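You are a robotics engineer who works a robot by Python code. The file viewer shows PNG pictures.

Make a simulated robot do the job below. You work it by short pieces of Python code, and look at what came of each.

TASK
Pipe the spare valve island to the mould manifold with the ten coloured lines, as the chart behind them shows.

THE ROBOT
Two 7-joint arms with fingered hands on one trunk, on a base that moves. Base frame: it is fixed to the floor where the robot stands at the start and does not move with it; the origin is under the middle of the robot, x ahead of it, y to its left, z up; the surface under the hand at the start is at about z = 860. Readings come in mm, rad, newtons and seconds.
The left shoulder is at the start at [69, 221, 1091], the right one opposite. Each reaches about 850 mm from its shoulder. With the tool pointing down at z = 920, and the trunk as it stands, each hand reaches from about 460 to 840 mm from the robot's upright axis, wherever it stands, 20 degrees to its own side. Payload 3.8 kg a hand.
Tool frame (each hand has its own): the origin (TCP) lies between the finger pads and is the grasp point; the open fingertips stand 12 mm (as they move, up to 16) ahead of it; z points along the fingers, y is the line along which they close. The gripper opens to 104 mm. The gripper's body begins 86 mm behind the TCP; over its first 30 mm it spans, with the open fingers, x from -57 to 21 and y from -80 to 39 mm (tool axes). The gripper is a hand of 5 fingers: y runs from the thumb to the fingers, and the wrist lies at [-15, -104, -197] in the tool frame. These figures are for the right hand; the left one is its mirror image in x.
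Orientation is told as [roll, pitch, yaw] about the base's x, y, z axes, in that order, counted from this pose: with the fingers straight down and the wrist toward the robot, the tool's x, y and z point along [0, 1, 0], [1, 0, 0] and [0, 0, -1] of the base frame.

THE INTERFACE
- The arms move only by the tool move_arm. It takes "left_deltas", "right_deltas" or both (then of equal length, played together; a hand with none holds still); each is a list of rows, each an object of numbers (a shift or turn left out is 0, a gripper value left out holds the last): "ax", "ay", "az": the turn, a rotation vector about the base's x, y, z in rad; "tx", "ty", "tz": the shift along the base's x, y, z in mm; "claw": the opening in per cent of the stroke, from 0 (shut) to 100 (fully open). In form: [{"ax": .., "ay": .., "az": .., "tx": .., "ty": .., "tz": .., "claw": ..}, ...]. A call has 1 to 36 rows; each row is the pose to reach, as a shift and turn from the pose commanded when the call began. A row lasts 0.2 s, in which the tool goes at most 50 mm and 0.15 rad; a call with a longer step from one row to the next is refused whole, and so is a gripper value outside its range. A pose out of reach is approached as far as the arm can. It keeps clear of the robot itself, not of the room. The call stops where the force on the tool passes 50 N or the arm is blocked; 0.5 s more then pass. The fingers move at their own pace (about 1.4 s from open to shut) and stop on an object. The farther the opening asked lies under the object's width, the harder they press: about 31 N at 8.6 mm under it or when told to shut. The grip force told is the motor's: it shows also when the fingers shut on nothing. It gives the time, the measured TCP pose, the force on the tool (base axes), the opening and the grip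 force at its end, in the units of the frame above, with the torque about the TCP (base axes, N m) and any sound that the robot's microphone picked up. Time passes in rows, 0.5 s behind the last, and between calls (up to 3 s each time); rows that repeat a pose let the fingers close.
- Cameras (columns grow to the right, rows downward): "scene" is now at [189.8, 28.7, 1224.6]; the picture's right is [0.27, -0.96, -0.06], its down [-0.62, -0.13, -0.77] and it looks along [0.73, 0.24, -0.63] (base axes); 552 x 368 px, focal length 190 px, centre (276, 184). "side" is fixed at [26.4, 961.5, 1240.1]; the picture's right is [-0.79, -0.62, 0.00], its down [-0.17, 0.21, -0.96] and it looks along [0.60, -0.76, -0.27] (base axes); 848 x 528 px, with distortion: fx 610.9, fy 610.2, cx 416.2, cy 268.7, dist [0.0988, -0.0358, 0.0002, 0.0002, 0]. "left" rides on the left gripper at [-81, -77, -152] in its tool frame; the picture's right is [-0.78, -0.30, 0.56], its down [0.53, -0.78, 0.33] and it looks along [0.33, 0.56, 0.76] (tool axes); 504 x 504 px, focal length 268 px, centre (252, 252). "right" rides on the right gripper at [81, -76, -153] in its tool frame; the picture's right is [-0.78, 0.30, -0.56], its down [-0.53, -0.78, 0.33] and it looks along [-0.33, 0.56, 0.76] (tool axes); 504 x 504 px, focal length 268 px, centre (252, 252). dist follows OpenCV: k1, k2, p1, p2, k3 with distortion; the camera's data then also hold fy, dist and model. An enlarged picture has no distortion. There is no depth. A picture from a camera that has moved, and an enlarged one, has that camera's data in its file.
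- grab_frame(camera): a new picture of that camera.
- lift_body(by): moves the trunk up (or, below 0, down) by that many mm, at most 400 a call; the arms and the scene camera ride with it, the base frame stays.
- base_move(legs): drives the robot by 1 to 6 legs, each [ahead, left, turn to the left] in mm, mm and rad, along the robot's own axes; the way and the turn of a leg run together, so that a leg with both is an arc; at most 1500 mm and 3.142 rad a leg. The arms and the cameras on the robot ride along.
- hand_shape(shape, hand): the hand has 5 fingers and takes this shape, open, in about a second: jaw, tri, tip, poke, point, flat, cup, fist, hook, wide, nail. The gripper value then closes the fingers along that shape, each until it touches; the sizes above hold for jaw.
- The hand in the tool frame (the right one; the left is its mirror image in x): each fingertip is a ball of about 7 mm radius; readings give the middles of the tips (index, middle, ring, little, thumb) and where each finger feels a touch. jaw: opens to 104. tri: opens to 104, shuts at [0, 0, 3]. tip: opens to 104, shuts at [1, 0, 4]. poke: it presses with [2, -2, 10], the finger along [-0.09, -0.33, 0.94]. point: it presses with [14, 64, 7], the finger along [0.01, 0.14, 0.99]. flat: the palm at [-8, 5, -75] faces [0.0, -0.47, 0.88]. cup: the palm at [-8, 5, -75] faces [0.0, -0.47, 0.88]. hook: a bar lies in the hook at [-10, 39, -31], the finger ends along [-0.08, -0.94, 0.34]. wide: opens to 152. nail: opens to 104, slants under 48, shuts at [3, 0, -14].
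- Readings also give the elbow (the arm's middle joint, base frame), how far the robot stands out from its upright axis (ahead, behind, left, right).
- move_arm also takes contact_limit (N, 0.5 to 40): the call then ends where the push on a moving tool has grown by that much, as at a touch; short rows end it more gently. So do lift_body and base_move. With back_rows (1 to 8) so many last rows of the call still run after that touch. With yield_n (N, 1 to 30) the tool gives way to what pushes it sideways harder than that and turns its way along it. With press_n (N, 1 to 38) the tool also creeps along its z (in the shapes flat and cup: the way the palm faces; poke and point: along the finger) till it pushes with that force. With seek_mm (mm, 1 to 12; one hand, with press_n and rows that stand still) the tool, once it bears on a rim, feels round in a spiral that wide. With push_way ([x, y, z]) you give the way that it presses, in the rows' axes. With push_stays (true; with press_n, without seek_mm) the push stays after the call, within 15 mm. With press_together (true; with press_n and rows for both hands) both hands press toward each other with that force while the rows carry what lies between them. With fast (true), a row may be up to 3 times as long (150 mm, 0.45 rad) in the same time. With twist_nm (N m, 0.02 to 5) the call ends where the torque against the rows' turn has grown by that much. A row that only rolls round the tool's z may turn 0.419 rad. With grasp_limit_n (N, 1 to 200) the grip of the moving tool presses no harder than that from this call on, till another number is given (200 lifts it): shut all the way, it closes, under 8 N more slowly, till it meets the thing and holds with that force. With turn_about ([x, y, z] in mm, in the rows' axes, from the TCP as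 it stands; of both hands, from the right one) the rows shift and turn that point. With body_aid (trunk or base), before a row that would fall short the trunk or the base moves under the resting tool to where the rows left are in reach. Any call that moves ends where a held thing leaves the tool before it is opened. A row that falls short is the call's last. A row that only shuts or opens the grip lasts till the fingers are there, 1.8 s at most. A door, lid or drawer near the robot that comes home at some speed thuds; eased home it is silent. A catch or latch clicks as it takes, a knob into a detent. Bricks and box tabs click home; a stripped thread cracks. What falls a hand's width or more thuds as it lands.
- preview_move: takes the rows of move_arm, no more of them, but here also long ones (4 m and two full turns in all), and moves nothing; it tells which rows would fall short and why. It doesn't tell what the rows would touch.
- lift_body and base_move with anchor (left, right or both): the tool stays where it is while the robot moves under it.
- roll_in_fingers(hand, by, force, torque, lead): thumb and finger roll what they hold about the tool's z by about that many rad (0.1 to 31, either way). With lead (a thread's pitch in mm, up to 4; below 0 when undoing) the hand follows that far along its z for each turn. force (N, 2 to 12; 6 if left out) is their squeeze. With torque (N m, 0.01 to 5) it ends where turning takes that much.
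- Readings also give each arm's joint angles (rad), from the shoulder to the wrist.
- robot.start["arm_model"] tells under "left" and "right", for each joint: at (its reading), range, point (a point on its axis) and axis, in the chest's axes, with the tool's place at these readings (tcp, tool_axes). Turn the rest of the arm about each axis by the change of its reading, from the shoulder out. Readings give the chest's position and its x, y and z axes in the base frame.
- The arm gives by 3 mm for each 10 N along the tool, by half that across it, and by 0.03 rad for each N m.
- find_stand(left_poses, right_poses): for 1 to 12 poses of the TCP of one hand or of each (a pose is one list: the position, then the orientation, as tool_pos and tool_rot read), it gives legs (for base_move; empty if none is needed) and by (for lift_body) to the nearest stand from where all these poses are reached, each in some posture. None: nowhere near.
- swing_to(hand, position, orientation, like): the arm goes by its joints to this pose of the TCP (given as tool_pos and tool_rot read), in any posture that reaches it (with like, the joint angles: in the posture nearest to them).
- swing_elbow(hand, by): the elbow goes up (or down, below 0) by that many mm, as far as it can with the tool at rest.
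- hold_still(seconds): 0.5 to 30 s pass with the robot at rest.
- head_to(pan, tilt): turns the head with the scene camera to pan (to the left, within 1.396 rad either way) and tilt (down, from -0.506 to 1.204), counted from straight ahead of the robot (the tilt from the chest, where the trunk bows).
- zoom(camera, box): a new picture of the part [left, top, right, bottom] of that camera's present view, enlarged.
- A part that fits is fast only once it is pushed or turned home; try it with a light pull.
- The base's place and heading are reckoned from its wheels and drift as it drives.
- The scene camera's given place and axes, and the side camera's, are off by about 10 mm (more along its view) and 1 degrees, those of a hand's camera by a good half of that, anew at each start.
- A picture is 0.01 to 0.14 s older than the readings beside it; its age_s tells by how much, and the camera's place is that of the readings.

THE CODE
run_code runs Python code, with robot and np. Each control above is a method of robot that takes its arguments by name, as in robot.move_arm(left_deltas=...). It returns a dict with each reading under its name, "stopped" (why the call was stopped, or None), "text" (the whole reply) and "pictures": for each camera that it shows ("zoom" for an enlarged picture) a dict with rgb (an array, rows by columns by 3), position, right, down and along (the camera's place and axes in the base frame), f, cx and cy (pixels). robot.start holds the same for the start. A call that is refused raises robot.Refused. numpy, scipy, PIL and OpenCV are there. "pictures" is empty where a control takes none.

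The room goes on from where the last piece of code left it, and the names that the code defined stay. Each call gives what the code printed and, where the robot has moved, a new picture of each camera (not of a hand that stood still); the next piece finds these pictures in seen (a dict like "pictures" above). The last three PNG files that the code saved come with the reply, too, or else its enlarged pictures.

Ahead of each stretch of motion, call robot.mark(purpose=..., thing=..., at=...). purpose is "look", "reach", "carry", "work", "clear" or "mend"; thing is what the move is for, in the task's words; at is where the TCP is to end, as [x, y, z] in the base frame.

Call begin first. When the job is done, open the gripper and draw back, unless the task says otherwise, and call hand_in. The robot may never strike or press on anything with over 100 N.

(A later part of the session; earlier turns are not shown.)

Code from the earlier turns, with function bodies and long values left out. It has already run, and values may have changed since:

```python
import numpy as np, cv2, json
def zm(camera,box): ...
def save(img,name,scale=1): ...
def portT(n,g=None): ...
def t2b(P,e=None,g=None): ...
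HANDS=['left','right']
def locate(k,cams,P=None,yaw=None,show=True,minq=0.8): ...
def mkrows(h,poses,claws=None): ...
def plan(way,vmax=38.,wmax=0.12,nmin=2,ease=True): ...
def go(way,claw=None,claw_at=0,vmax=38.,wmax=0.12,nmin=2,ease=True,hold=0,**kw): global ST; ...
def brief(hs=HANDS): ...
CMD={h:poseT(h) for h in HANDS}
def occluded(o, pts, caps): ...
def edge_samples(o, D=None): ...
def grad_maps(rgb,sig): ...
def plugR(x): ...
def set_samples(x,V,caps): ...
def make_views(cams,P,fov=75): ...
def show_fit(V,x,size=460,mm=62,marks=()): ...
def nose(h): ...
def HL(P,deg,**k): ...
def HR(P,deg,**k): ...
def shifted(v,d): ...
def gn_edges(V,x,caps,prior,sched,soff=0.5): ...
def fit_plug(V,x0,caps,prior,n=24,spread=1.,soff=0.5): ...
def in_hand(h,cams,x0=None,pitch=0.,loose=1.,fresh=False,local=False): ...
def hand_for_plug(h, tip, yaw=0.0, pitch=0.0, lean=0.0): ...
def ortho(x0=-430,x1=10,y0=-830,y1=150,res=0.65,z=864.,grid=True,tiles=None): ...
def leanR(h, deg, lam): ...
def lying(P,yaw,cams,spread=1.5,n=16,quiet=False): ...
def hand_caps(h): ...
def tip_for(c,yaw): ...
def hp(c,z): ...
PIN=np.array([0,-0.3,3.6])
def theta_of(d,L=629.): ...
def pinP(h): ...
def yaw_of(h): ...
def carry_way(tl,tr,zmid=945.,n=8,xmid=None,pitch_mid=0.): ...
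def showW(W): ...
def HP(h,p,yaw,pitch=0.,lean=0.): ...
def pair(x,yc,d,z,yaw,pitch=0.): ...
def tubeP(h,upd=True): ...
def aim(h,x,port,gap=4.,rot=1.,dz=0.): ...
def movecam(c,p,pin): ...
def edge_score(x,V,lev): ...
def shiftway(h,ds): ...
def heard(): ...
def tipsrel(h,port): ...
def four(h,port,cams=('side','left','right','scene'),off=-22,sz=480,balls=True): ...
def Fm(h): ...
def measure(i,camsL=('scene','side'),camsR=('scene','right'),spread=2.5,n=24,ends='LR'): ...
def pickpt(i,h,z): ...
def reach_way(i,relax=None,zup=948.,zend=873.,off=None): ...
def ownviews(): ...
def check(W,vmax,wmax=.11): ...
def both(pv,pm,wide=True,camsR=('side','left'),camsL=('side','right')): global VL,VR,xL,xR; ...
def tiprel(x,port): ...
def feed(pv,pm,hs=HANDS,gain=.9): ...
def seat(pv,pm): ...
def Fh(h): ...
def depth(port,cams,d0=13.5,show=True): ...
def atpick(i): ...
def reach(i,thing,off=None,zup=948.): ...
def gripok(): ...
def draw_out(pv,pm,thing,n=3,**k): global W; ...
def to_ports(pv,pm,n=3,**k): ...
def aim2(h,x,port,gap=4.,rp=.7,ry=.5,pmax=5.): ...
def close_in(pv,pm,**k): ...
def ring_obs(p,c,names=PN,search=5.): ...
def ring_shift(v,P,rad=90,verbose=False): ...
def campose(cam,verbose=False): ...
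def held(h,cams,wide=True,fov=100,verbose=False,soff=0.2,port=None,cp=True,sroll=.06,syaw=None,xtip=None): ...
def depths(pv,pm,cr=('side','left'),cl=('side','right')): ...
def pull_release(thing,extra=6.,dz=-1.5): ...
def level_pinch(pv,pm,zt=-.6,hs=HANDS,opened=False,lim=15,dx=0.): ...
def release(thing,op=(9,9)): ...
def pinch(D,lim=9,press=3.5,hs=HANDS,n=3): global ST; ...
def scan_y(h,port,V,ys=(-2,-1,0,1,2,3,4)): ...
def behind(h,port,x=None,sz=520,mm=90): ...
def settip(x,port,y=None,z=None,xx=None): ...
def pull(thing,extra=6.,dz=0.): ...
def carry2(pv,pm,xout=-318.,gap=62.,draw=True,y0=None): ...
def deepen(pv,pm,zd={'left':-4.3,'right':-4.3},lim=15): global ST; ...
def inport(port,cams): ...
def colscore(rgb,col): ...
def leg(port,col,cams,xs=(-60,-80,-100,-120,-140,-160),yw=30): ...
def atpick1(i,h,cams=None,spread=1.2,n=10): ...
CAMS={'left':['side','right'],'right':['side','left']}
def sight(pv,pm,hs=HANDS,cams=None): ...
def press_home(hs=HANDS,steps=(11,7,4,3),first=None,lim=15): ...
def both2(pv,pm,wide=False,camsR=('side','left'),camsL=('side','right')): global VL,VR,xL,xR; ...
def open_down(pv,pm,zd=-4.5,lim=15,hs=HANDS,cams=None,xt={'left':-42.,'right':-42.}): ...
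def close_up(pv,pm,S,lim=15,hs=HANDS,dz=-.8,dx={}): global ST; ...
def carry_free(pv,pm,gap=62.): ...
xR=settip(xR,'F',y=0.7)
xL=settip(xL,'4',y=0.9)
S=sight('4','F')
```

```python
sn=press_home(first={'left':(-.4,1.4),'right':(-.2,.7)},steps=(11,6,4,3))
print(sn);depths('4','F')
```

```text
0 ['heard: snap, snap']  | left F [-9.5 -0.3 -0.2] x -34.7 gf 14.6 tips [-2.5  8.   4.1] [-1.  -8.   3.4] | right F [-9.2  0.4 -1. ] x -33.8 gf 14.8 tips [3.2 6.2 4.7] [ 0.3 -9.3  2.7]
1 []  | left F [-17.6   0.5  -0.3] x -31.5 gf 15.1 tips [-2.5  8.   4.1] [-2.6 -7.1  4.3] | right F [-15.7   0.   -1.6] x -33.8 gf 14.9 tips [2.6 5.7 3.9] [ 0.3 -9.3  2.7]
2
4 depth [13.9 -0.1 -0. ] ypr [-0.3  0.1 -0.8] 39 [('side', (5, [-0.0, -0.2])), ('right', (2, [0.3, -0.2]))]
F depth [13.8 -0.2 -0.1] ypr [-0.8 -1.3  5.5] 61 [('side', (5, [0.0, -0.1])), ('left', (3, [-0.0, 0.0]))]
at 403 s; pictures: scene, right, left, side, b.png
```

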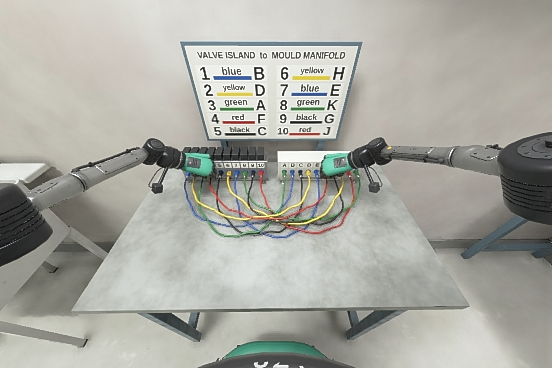

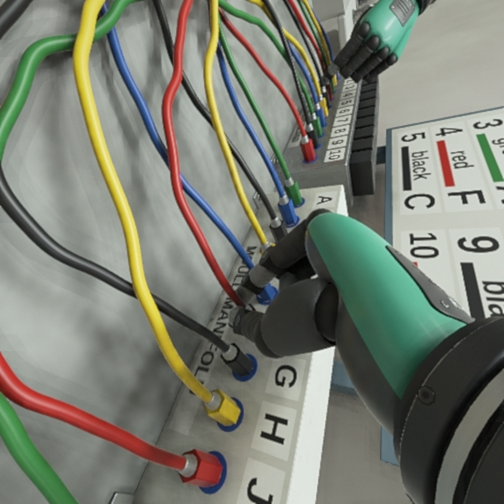

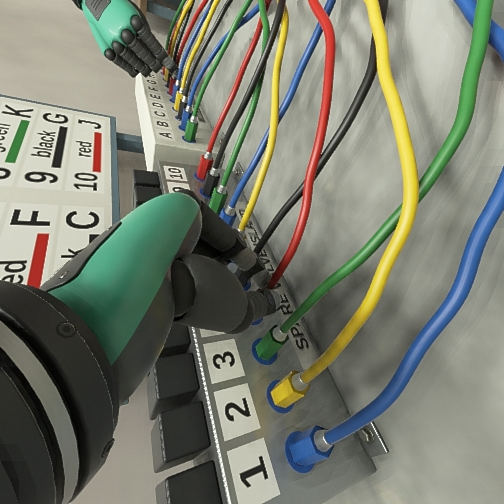

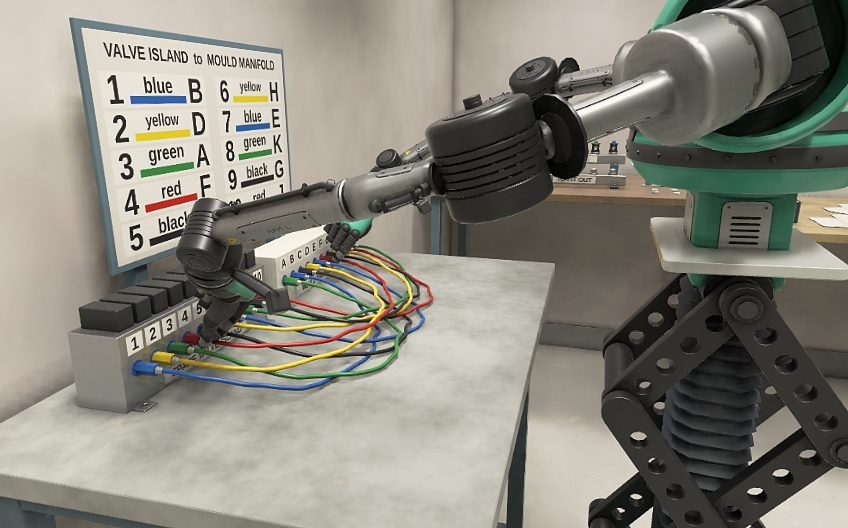

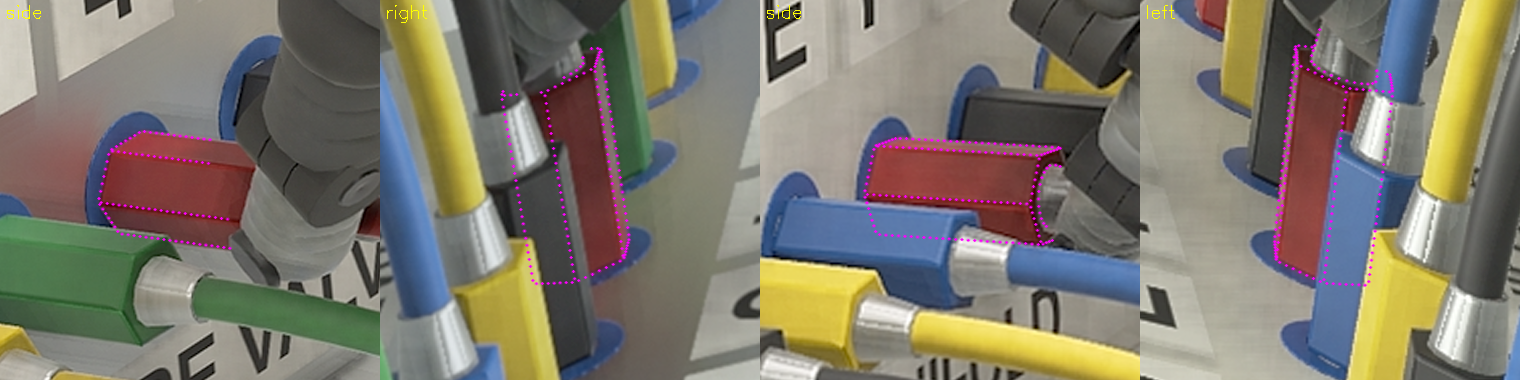

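```python
f=pull('red line at 4 and F',extra=9.5)
depths('4','F')
```

```text
pull [array([ 6.1, -0.2,  0.8]), array([ 4.7, -0.9, -1. ])] [18.1, 14.9] []
4 depth [13.8  0.   0.1] ypr [0.4 0.9 0.3] 38 [('side', (5, [-0.0, -0.2])), ('right', (3, [0.1, -0.0]))]
F depth [14.   0.   0.1] ypr [ 0.4 -0.3  8.2] 58 [('side', (5, [0.0, -0.1])), ('left', (5, [-0.0, 0.0]))]
at 405 s; pictures: scene, right, left, side, b.png
```

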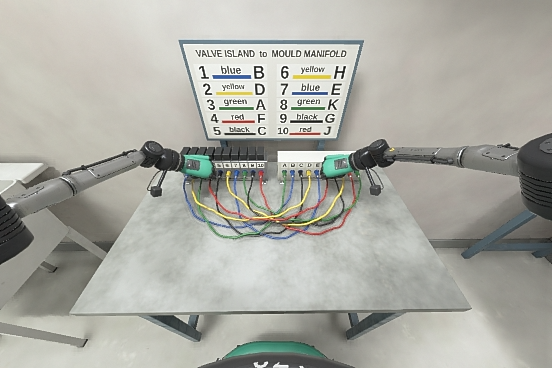

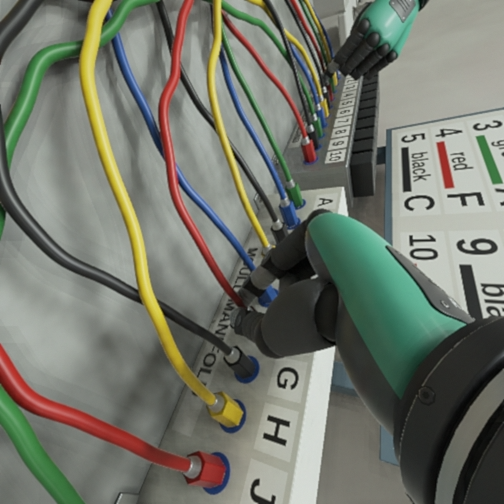

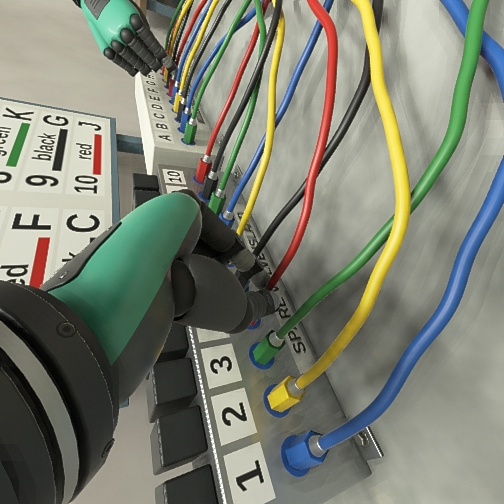

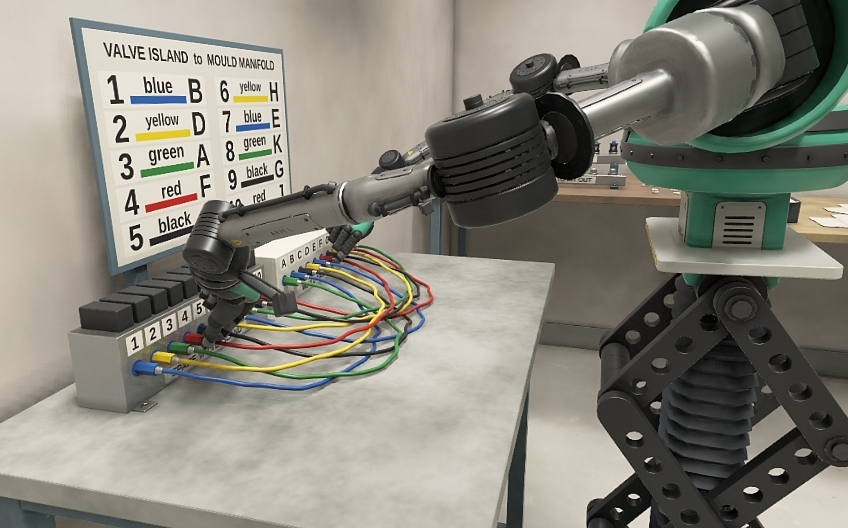

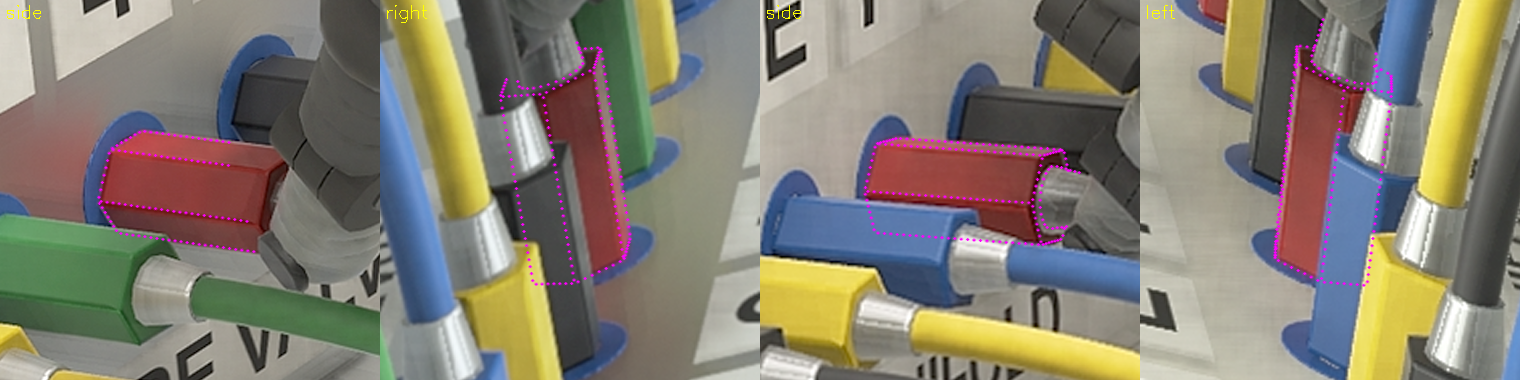

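```python
release('red line at 4 and F')
a,b=pinP('left'),pinP('right')
W={'left':[HP('left',[a[0]-8,a[1],942],0),HP('left',[-105,a[1]+30,985],8),HP('left',[-200,10,1030],25)],
   'right':[HP('right',[b[0]-8,b[1],942],0),HP('right',[-105,b[1]-35,985],-8),HP('right',[-200,-680,1030],-25)]}
pl=plan(W,[16,32,36],.12,2,True);r=robot.preview_move(**{h+'_deltas':mkrows(h,pl[h]) for h in pl});print(r['text'][:100],len(pl['left']))
if 'every row is in reach' in r['text']:
    k=next(i for i,(P,R) in enumerate(pl['left']) if (P+R@PIN)[2]>968)
    robot.mark(purpose='clear',thing='the piped lines',at=t2b(W['left'][-1][0]).tolist())
    go(W,claw={'left':100,'right':100},claw_at=k,vmax=[16,32,36],wmax=.12);brief()
    save(zm('scene',[168,140,372,250])['rgb'],'a.png',2)
    save(zm('scene',[172,150,272,190])['rgb'],'b.png',2)
    save(zm('scene',[272,150,372,190])['rgb'],'c.png',2)
```

```text
every row is in reach
left fingertips at the last pose, as now bent (base frame): [[551.0, 536.0, 10 10
t 408.7 stopped None []
  left pinch [-197.    10.5 1028.1] err [ 3.   0.5 -1.8] F [ 0.2 -0.3 -0.2] w 96.4 gf 0.1 tips [ 0.1 56.9  3.2] [  0.1 -59.2   2.2] q [ 1.41  1.62 -1.59  2.05  1.52 -0.52 -0.92]
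  right pinch [-200.4 -682.  1030.5] err [-0.4 -2.   0.5] F [ 0.6  0.3 -0.6] w 97.4 gf 0.1 tips [ 0.1 58.   1.7] [  0.3 -59.    2.5] q [ 2.39  1.57 -2.56  2.05 -1.65  0.52  2.25]
at 410 s; pictures: scene, right, left, side, a.png, b.png, c.png
```

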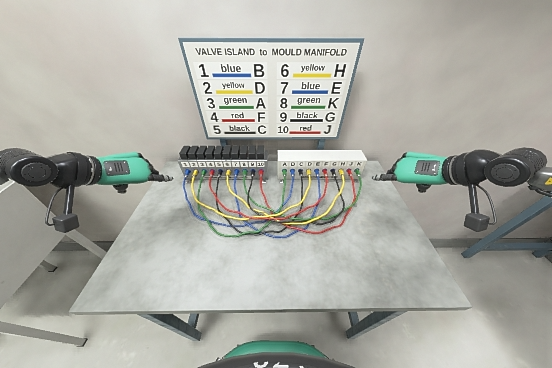

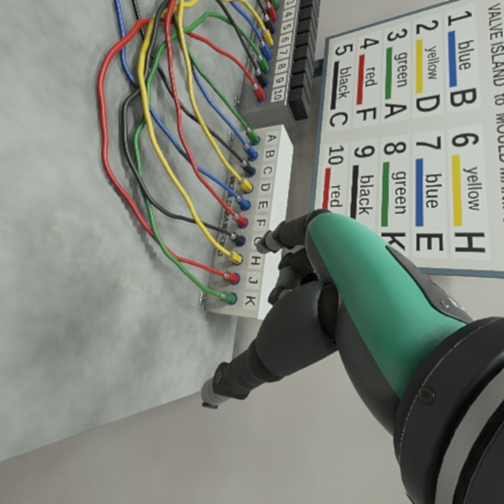

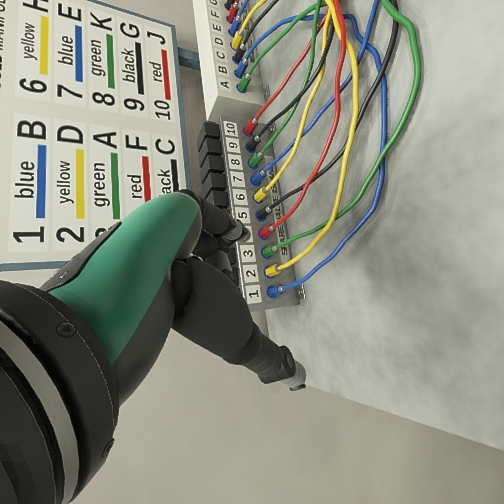

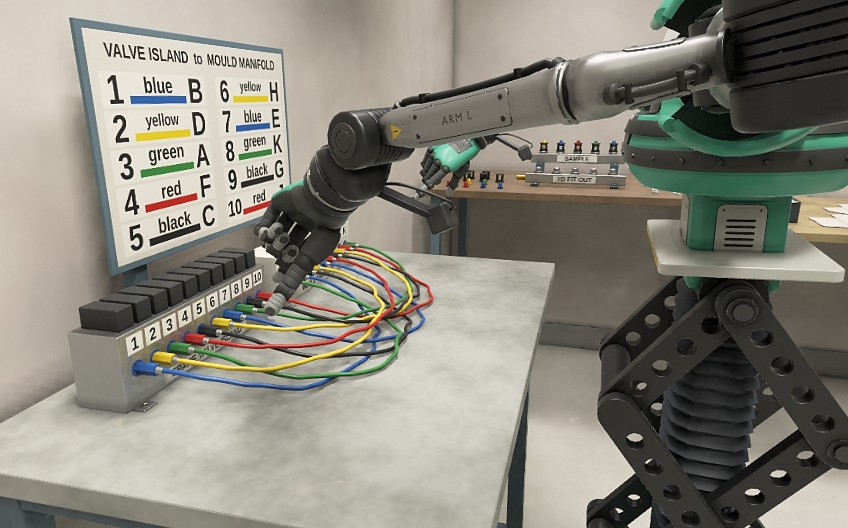

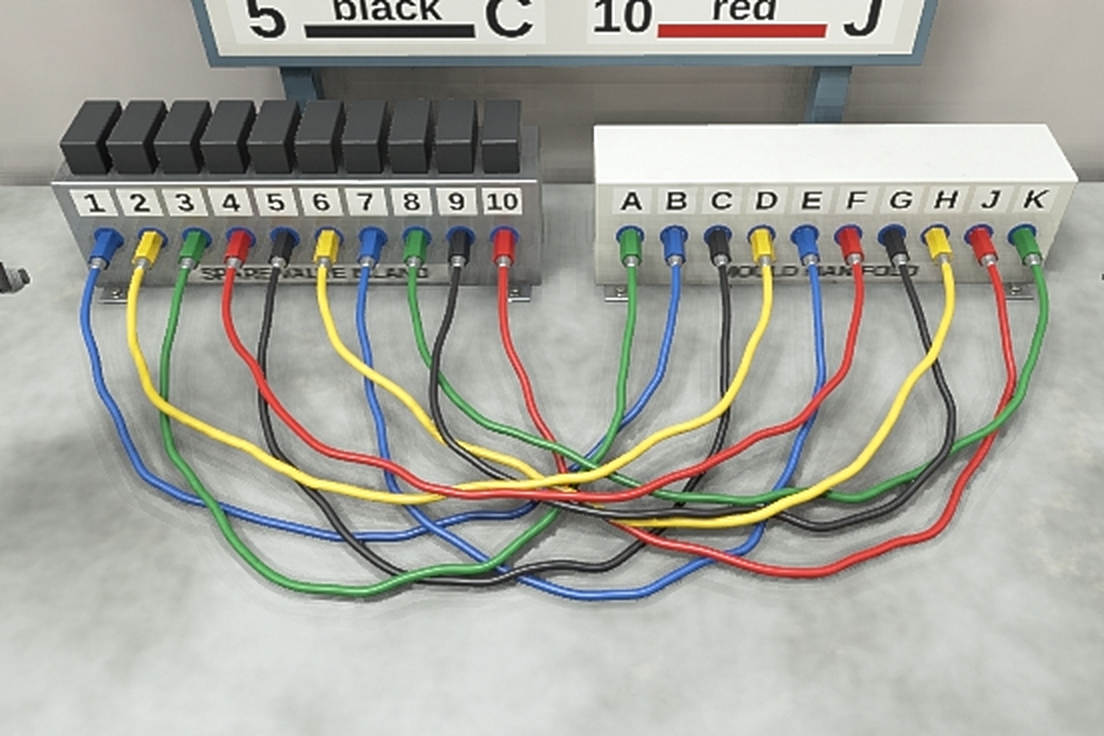

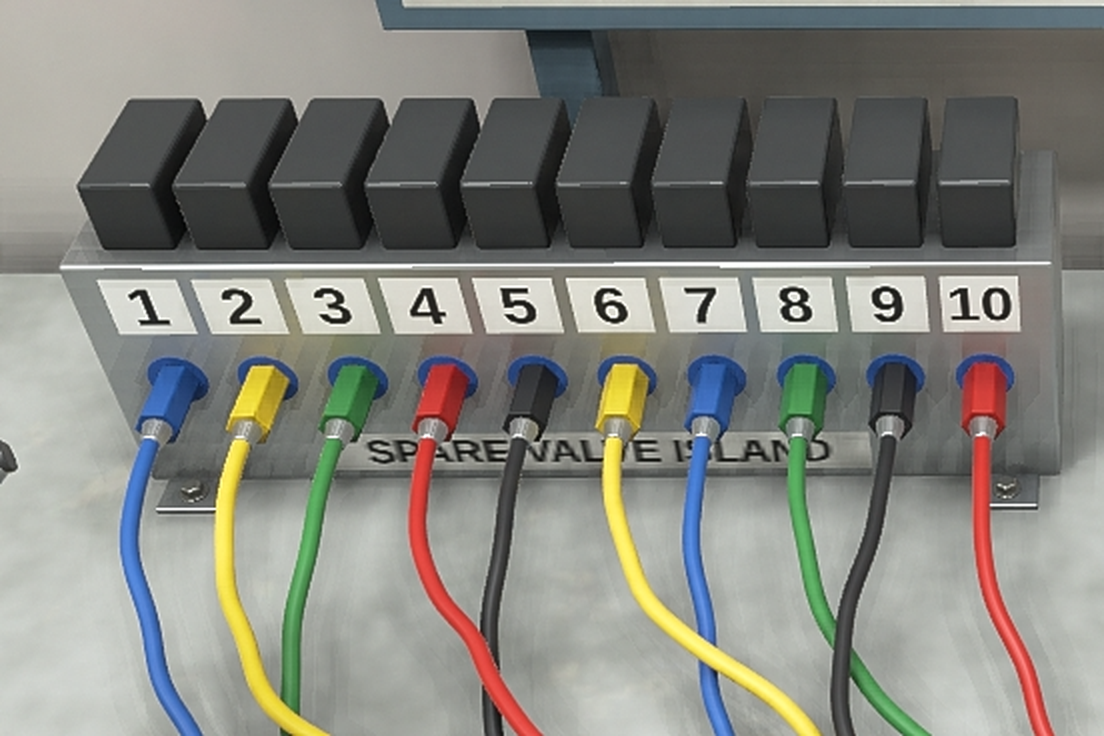

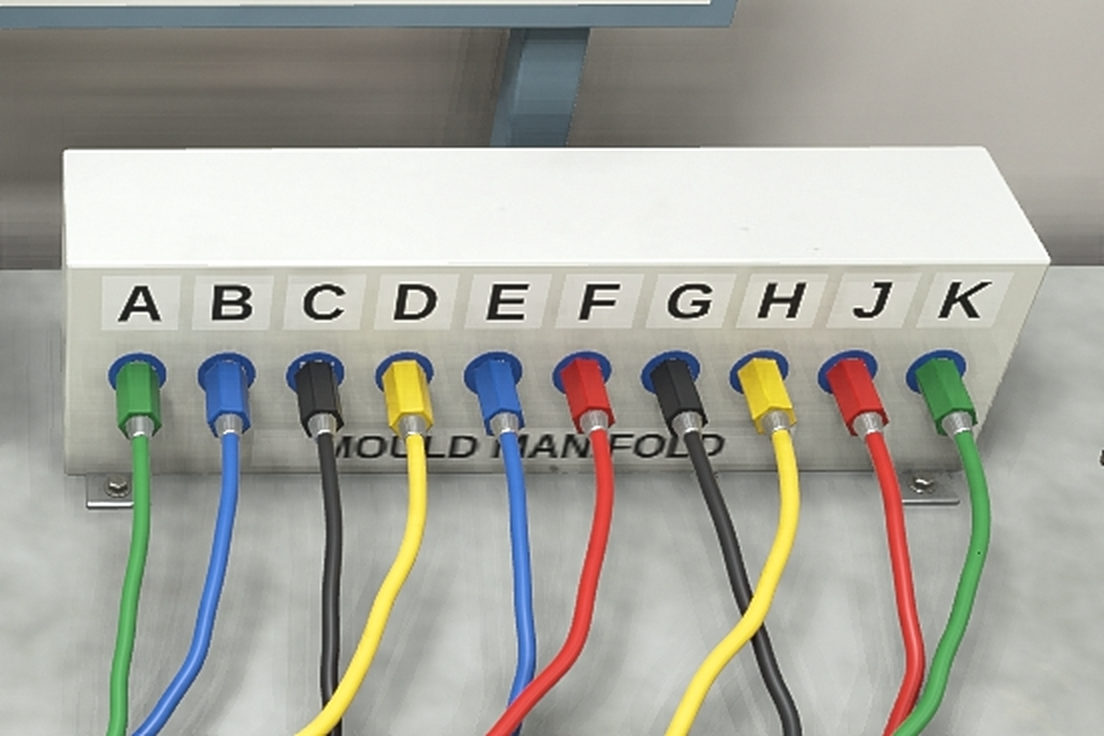

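```python
ims=[]
for p in ['1','2','3','4','5','6','7','8','9','10']: ims.append(cv2.resize(depth(p,['scene','side' if p not in('10',) else 'left']),None,fx=.42,fy=.42))
for p in ['A','B','C','D','E','F','G','H','J','K']: ims.append(cv2.resize(depth(p,['scene','right']),None,fx=.42,fy=.42))
save(np.vstack([np.hstack(ims[i:i+5]) for i in range(0,20,5)]),'a.png')
save(zm('scene',[172,34,372,146])['rgb'],'b.png',1)
```

```text
1 depth [13.5  0.2  0.1] ypr [1.8 0.4 3.9] 48 [('scene', (5, [-0.2, -0.0])), ('side', (4, [0.1, -0.1]))]
2 depth [13.5  0.2  0.5] ypr [0.6 2.1 1.6] 71 [('scene', (6, [-0.2, -0.1])), ('side', (6, [0.0, -0.3]))]
3 depth [13.4  0.2  0.3] ypr [1.1 1.3 2.9] 60 [('scene', (7, [-0.1, -0.1])), ('side', (6, [0.0, -0.3]))]
4 depth [13.7  0.2  0.2] ypr [ 1.2  1.2 -1.2] 77 [('scene', (8, [-0.1, -0.2])), ('side', (7, [0.0, -0.3]))]
5 depth [13.9  0.1  0.1] ypr [ 0.7  0.9 -0.4] 70 [('scene', (9, [-0.1, -0.1])), ('side', (6, [0.0, -0.2]))]
6 depth [13.7  0.3  0.3] ypr [1.7 1.4 3.6] 61 [('scene', (9, [-0.1, -0.1])), ('side', (7, [-0.0, -0.3]))]
7 depth [13.6 -0.   0.2] ypr [-0.   1.1  1.8] 39 [('scene', (8, [-0.1, -0.0])), ('side', (6, [0.0, -0.3]))]
8 depth [13.7  0.2  0.3] ypr [1.4 1.5 4.5] 53 [('scene', (7, [-0.1, -0.0])), ('side', (6, [0.0, -0.3]))]
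9 depth [13.9 -0.   0. ] ypr [-0.   0.4  4.9] 71 [('scene', (7, [-0.1, -0.1])), ('side', (4, [0.0, -0.3]))]
10 depth [13.9  0.1  0.4] ypr [0.7 1.7 4.4] 71 [('scene', (7, [-0.0, -0.1])), ('left', (4, [0.0, 0.1]))]
A depth [14.1  0.1  0.4] ypr [-0.1  2.2 -2.2] 52 [('scene', (7, [-0.0, 0.1])), ('right', (4, [-0.1, 0.0]))]
B depth [13.2 -0.3  0.1] ypr [-2.   0.2  3.1] 37 [('scene', (7, [0.0, 0.1])), ('right', (4, [-0.0, 0.0]))]
C depth [13.5  0.  -0.2] ypr [ 0.  -0.5  4.3] 70 [('scene', (7, [-0.0, 0.1])), ('right', (5, [-0.0, 0.0]))]
D depth [14.1 -0.1  0.7] ypr [-1.   2.8 -6.7] 53 [('scene', (8, [-0.0, 0.0])), ('right', (5, [0.0, 0.1]))]
E depth [13.9 -0.2 -0. ] ypr [-0.6  0.3  9. ] 48 [('scene', (9, [0.0, 0.1])), ('right', (5, [0.0, 0.1]))]
F depth [14.  -0.2  0.1] ypr [-1.6 -0.1  3.7] 73 [('scene', (9, [-0.0, -0.0])), ('right', (5, [0.1, 0.0]))]
G depth [13.9 -0.  -0.1] ypr [0.  0.  1.1] 71 [('scene', (8, [0.1, 0.1])), ('right', (5, [0.1, 0.0]))]
H depth [14.1 -0.1  0.3] ypr [-1.4  1.1  4.9] 57 [('scene', (7, [0.1, -0.0])), ('right', (5, [0.1, 0.0]))]
J depth [14.1  0.1  0.4] ypr [-0.1  1.7 -1.2] 68 [('scene', (6, [0.1, -0.0])), ('right', (4, [0.1, 0.1]))]
K depth [13.8 -0.2  0.3] ypr [-1.6  1.1  3.8] 53 [('scene', (5, [0.2, 0.1])), ('right', (3, [0.1, 0.0]))]
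at 459 s; pictures: a.png, b.png
```

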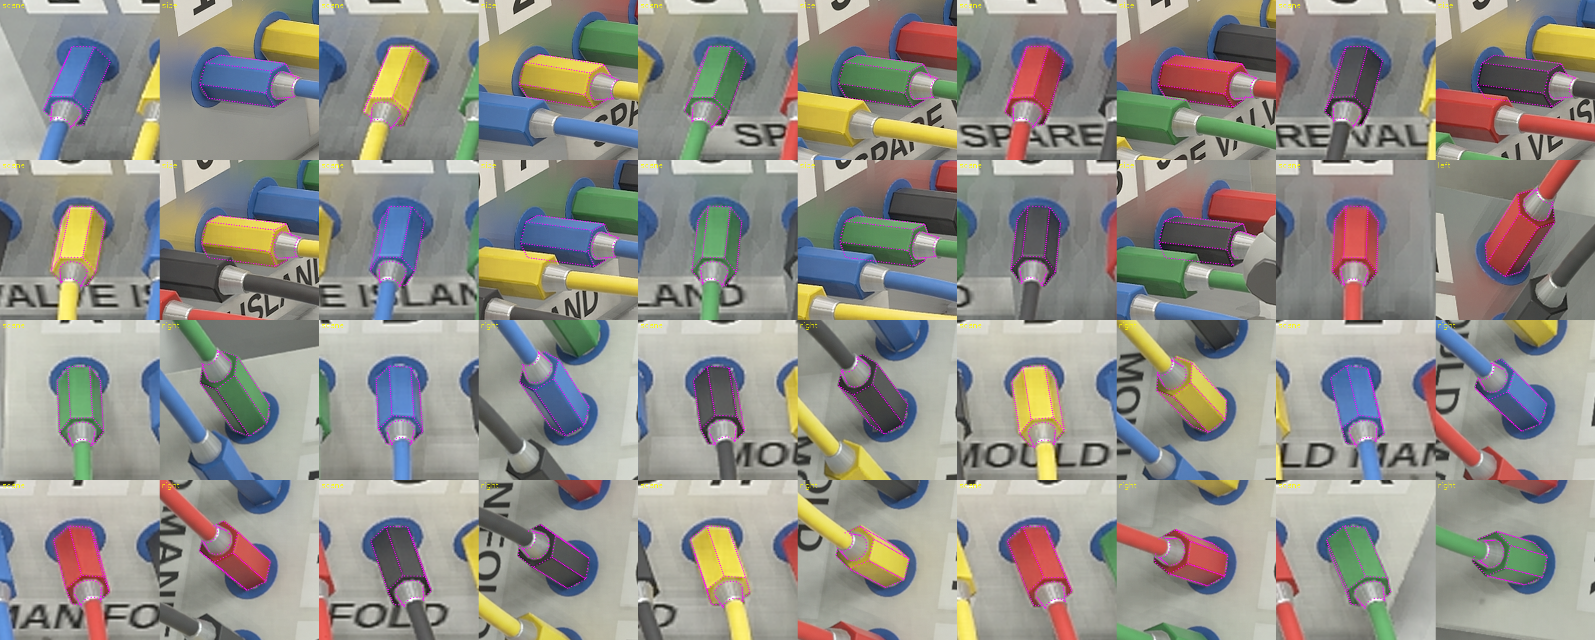

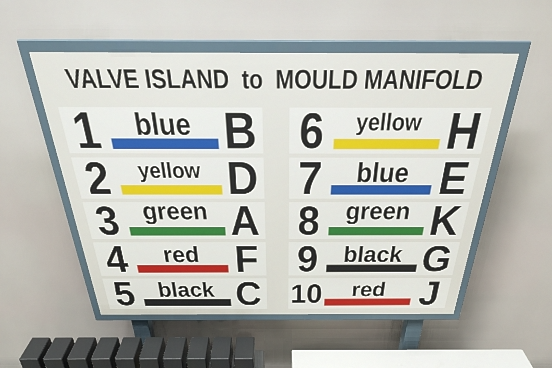

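```python
ims=[depth(p,c) for p,c in(('B',['left','right']),('A',['left','right']))]
save(np.hstack(ims),'a.png')
out=[]
for cam in('left','right','scene'):
    v=make_views([cam],portT('B')+[-14,0,0],110)[0];im=v['p']['rgb'];out.append(cv2.resize(im,None,fx=560/im.shape[0],fy=560/im.shape[0],interpolation=cv2.INTER_CUBIC))
save(np.hstack(out),'b.png')
```

```text
B depth [13.5 -0.   0.1] ypr [-0.7  0.   5.4] 53 [('left', (5, [0.1, -0.0])), ('right', (4, [-0.1, 0.0]))]
A depth [13.6  0.3  0.4] ypr [0.7 1.9 0.4] 65 [('left', (4, [0.0, -0.0])), ('right', (4, [-0.1, 0.0]))]
at 466 s; pictures: a.png, b.png
```

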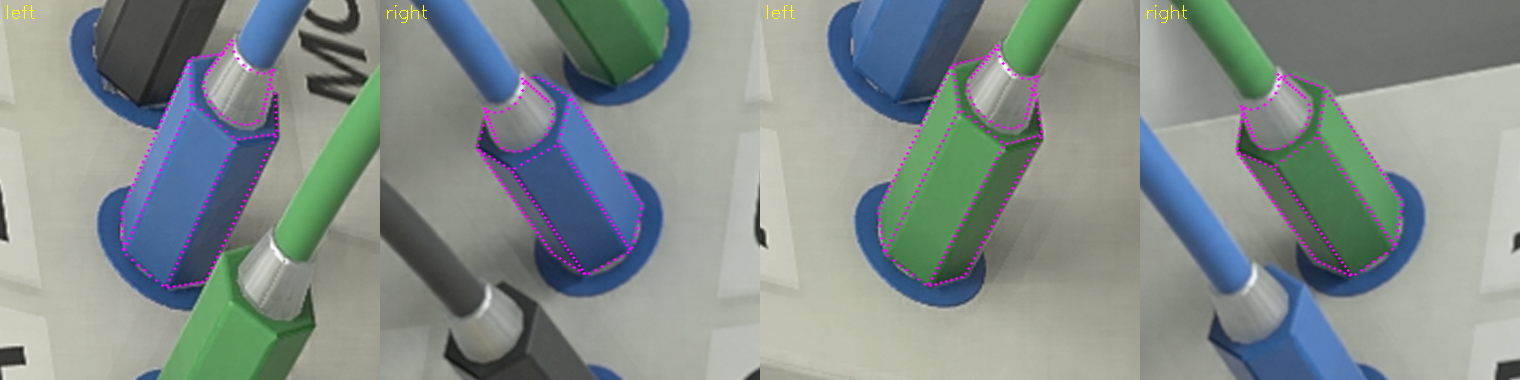

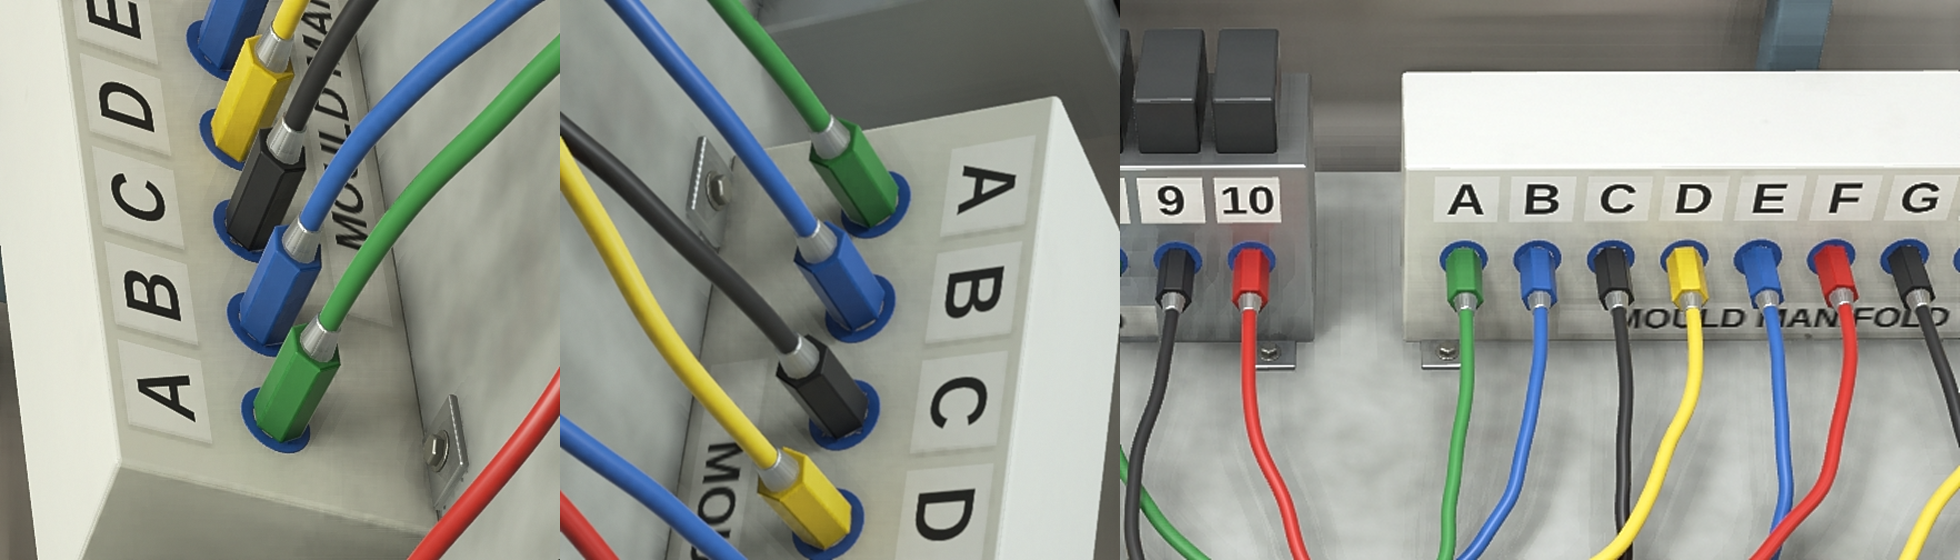

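Request:
hand_in()

```text
Handed in.
```

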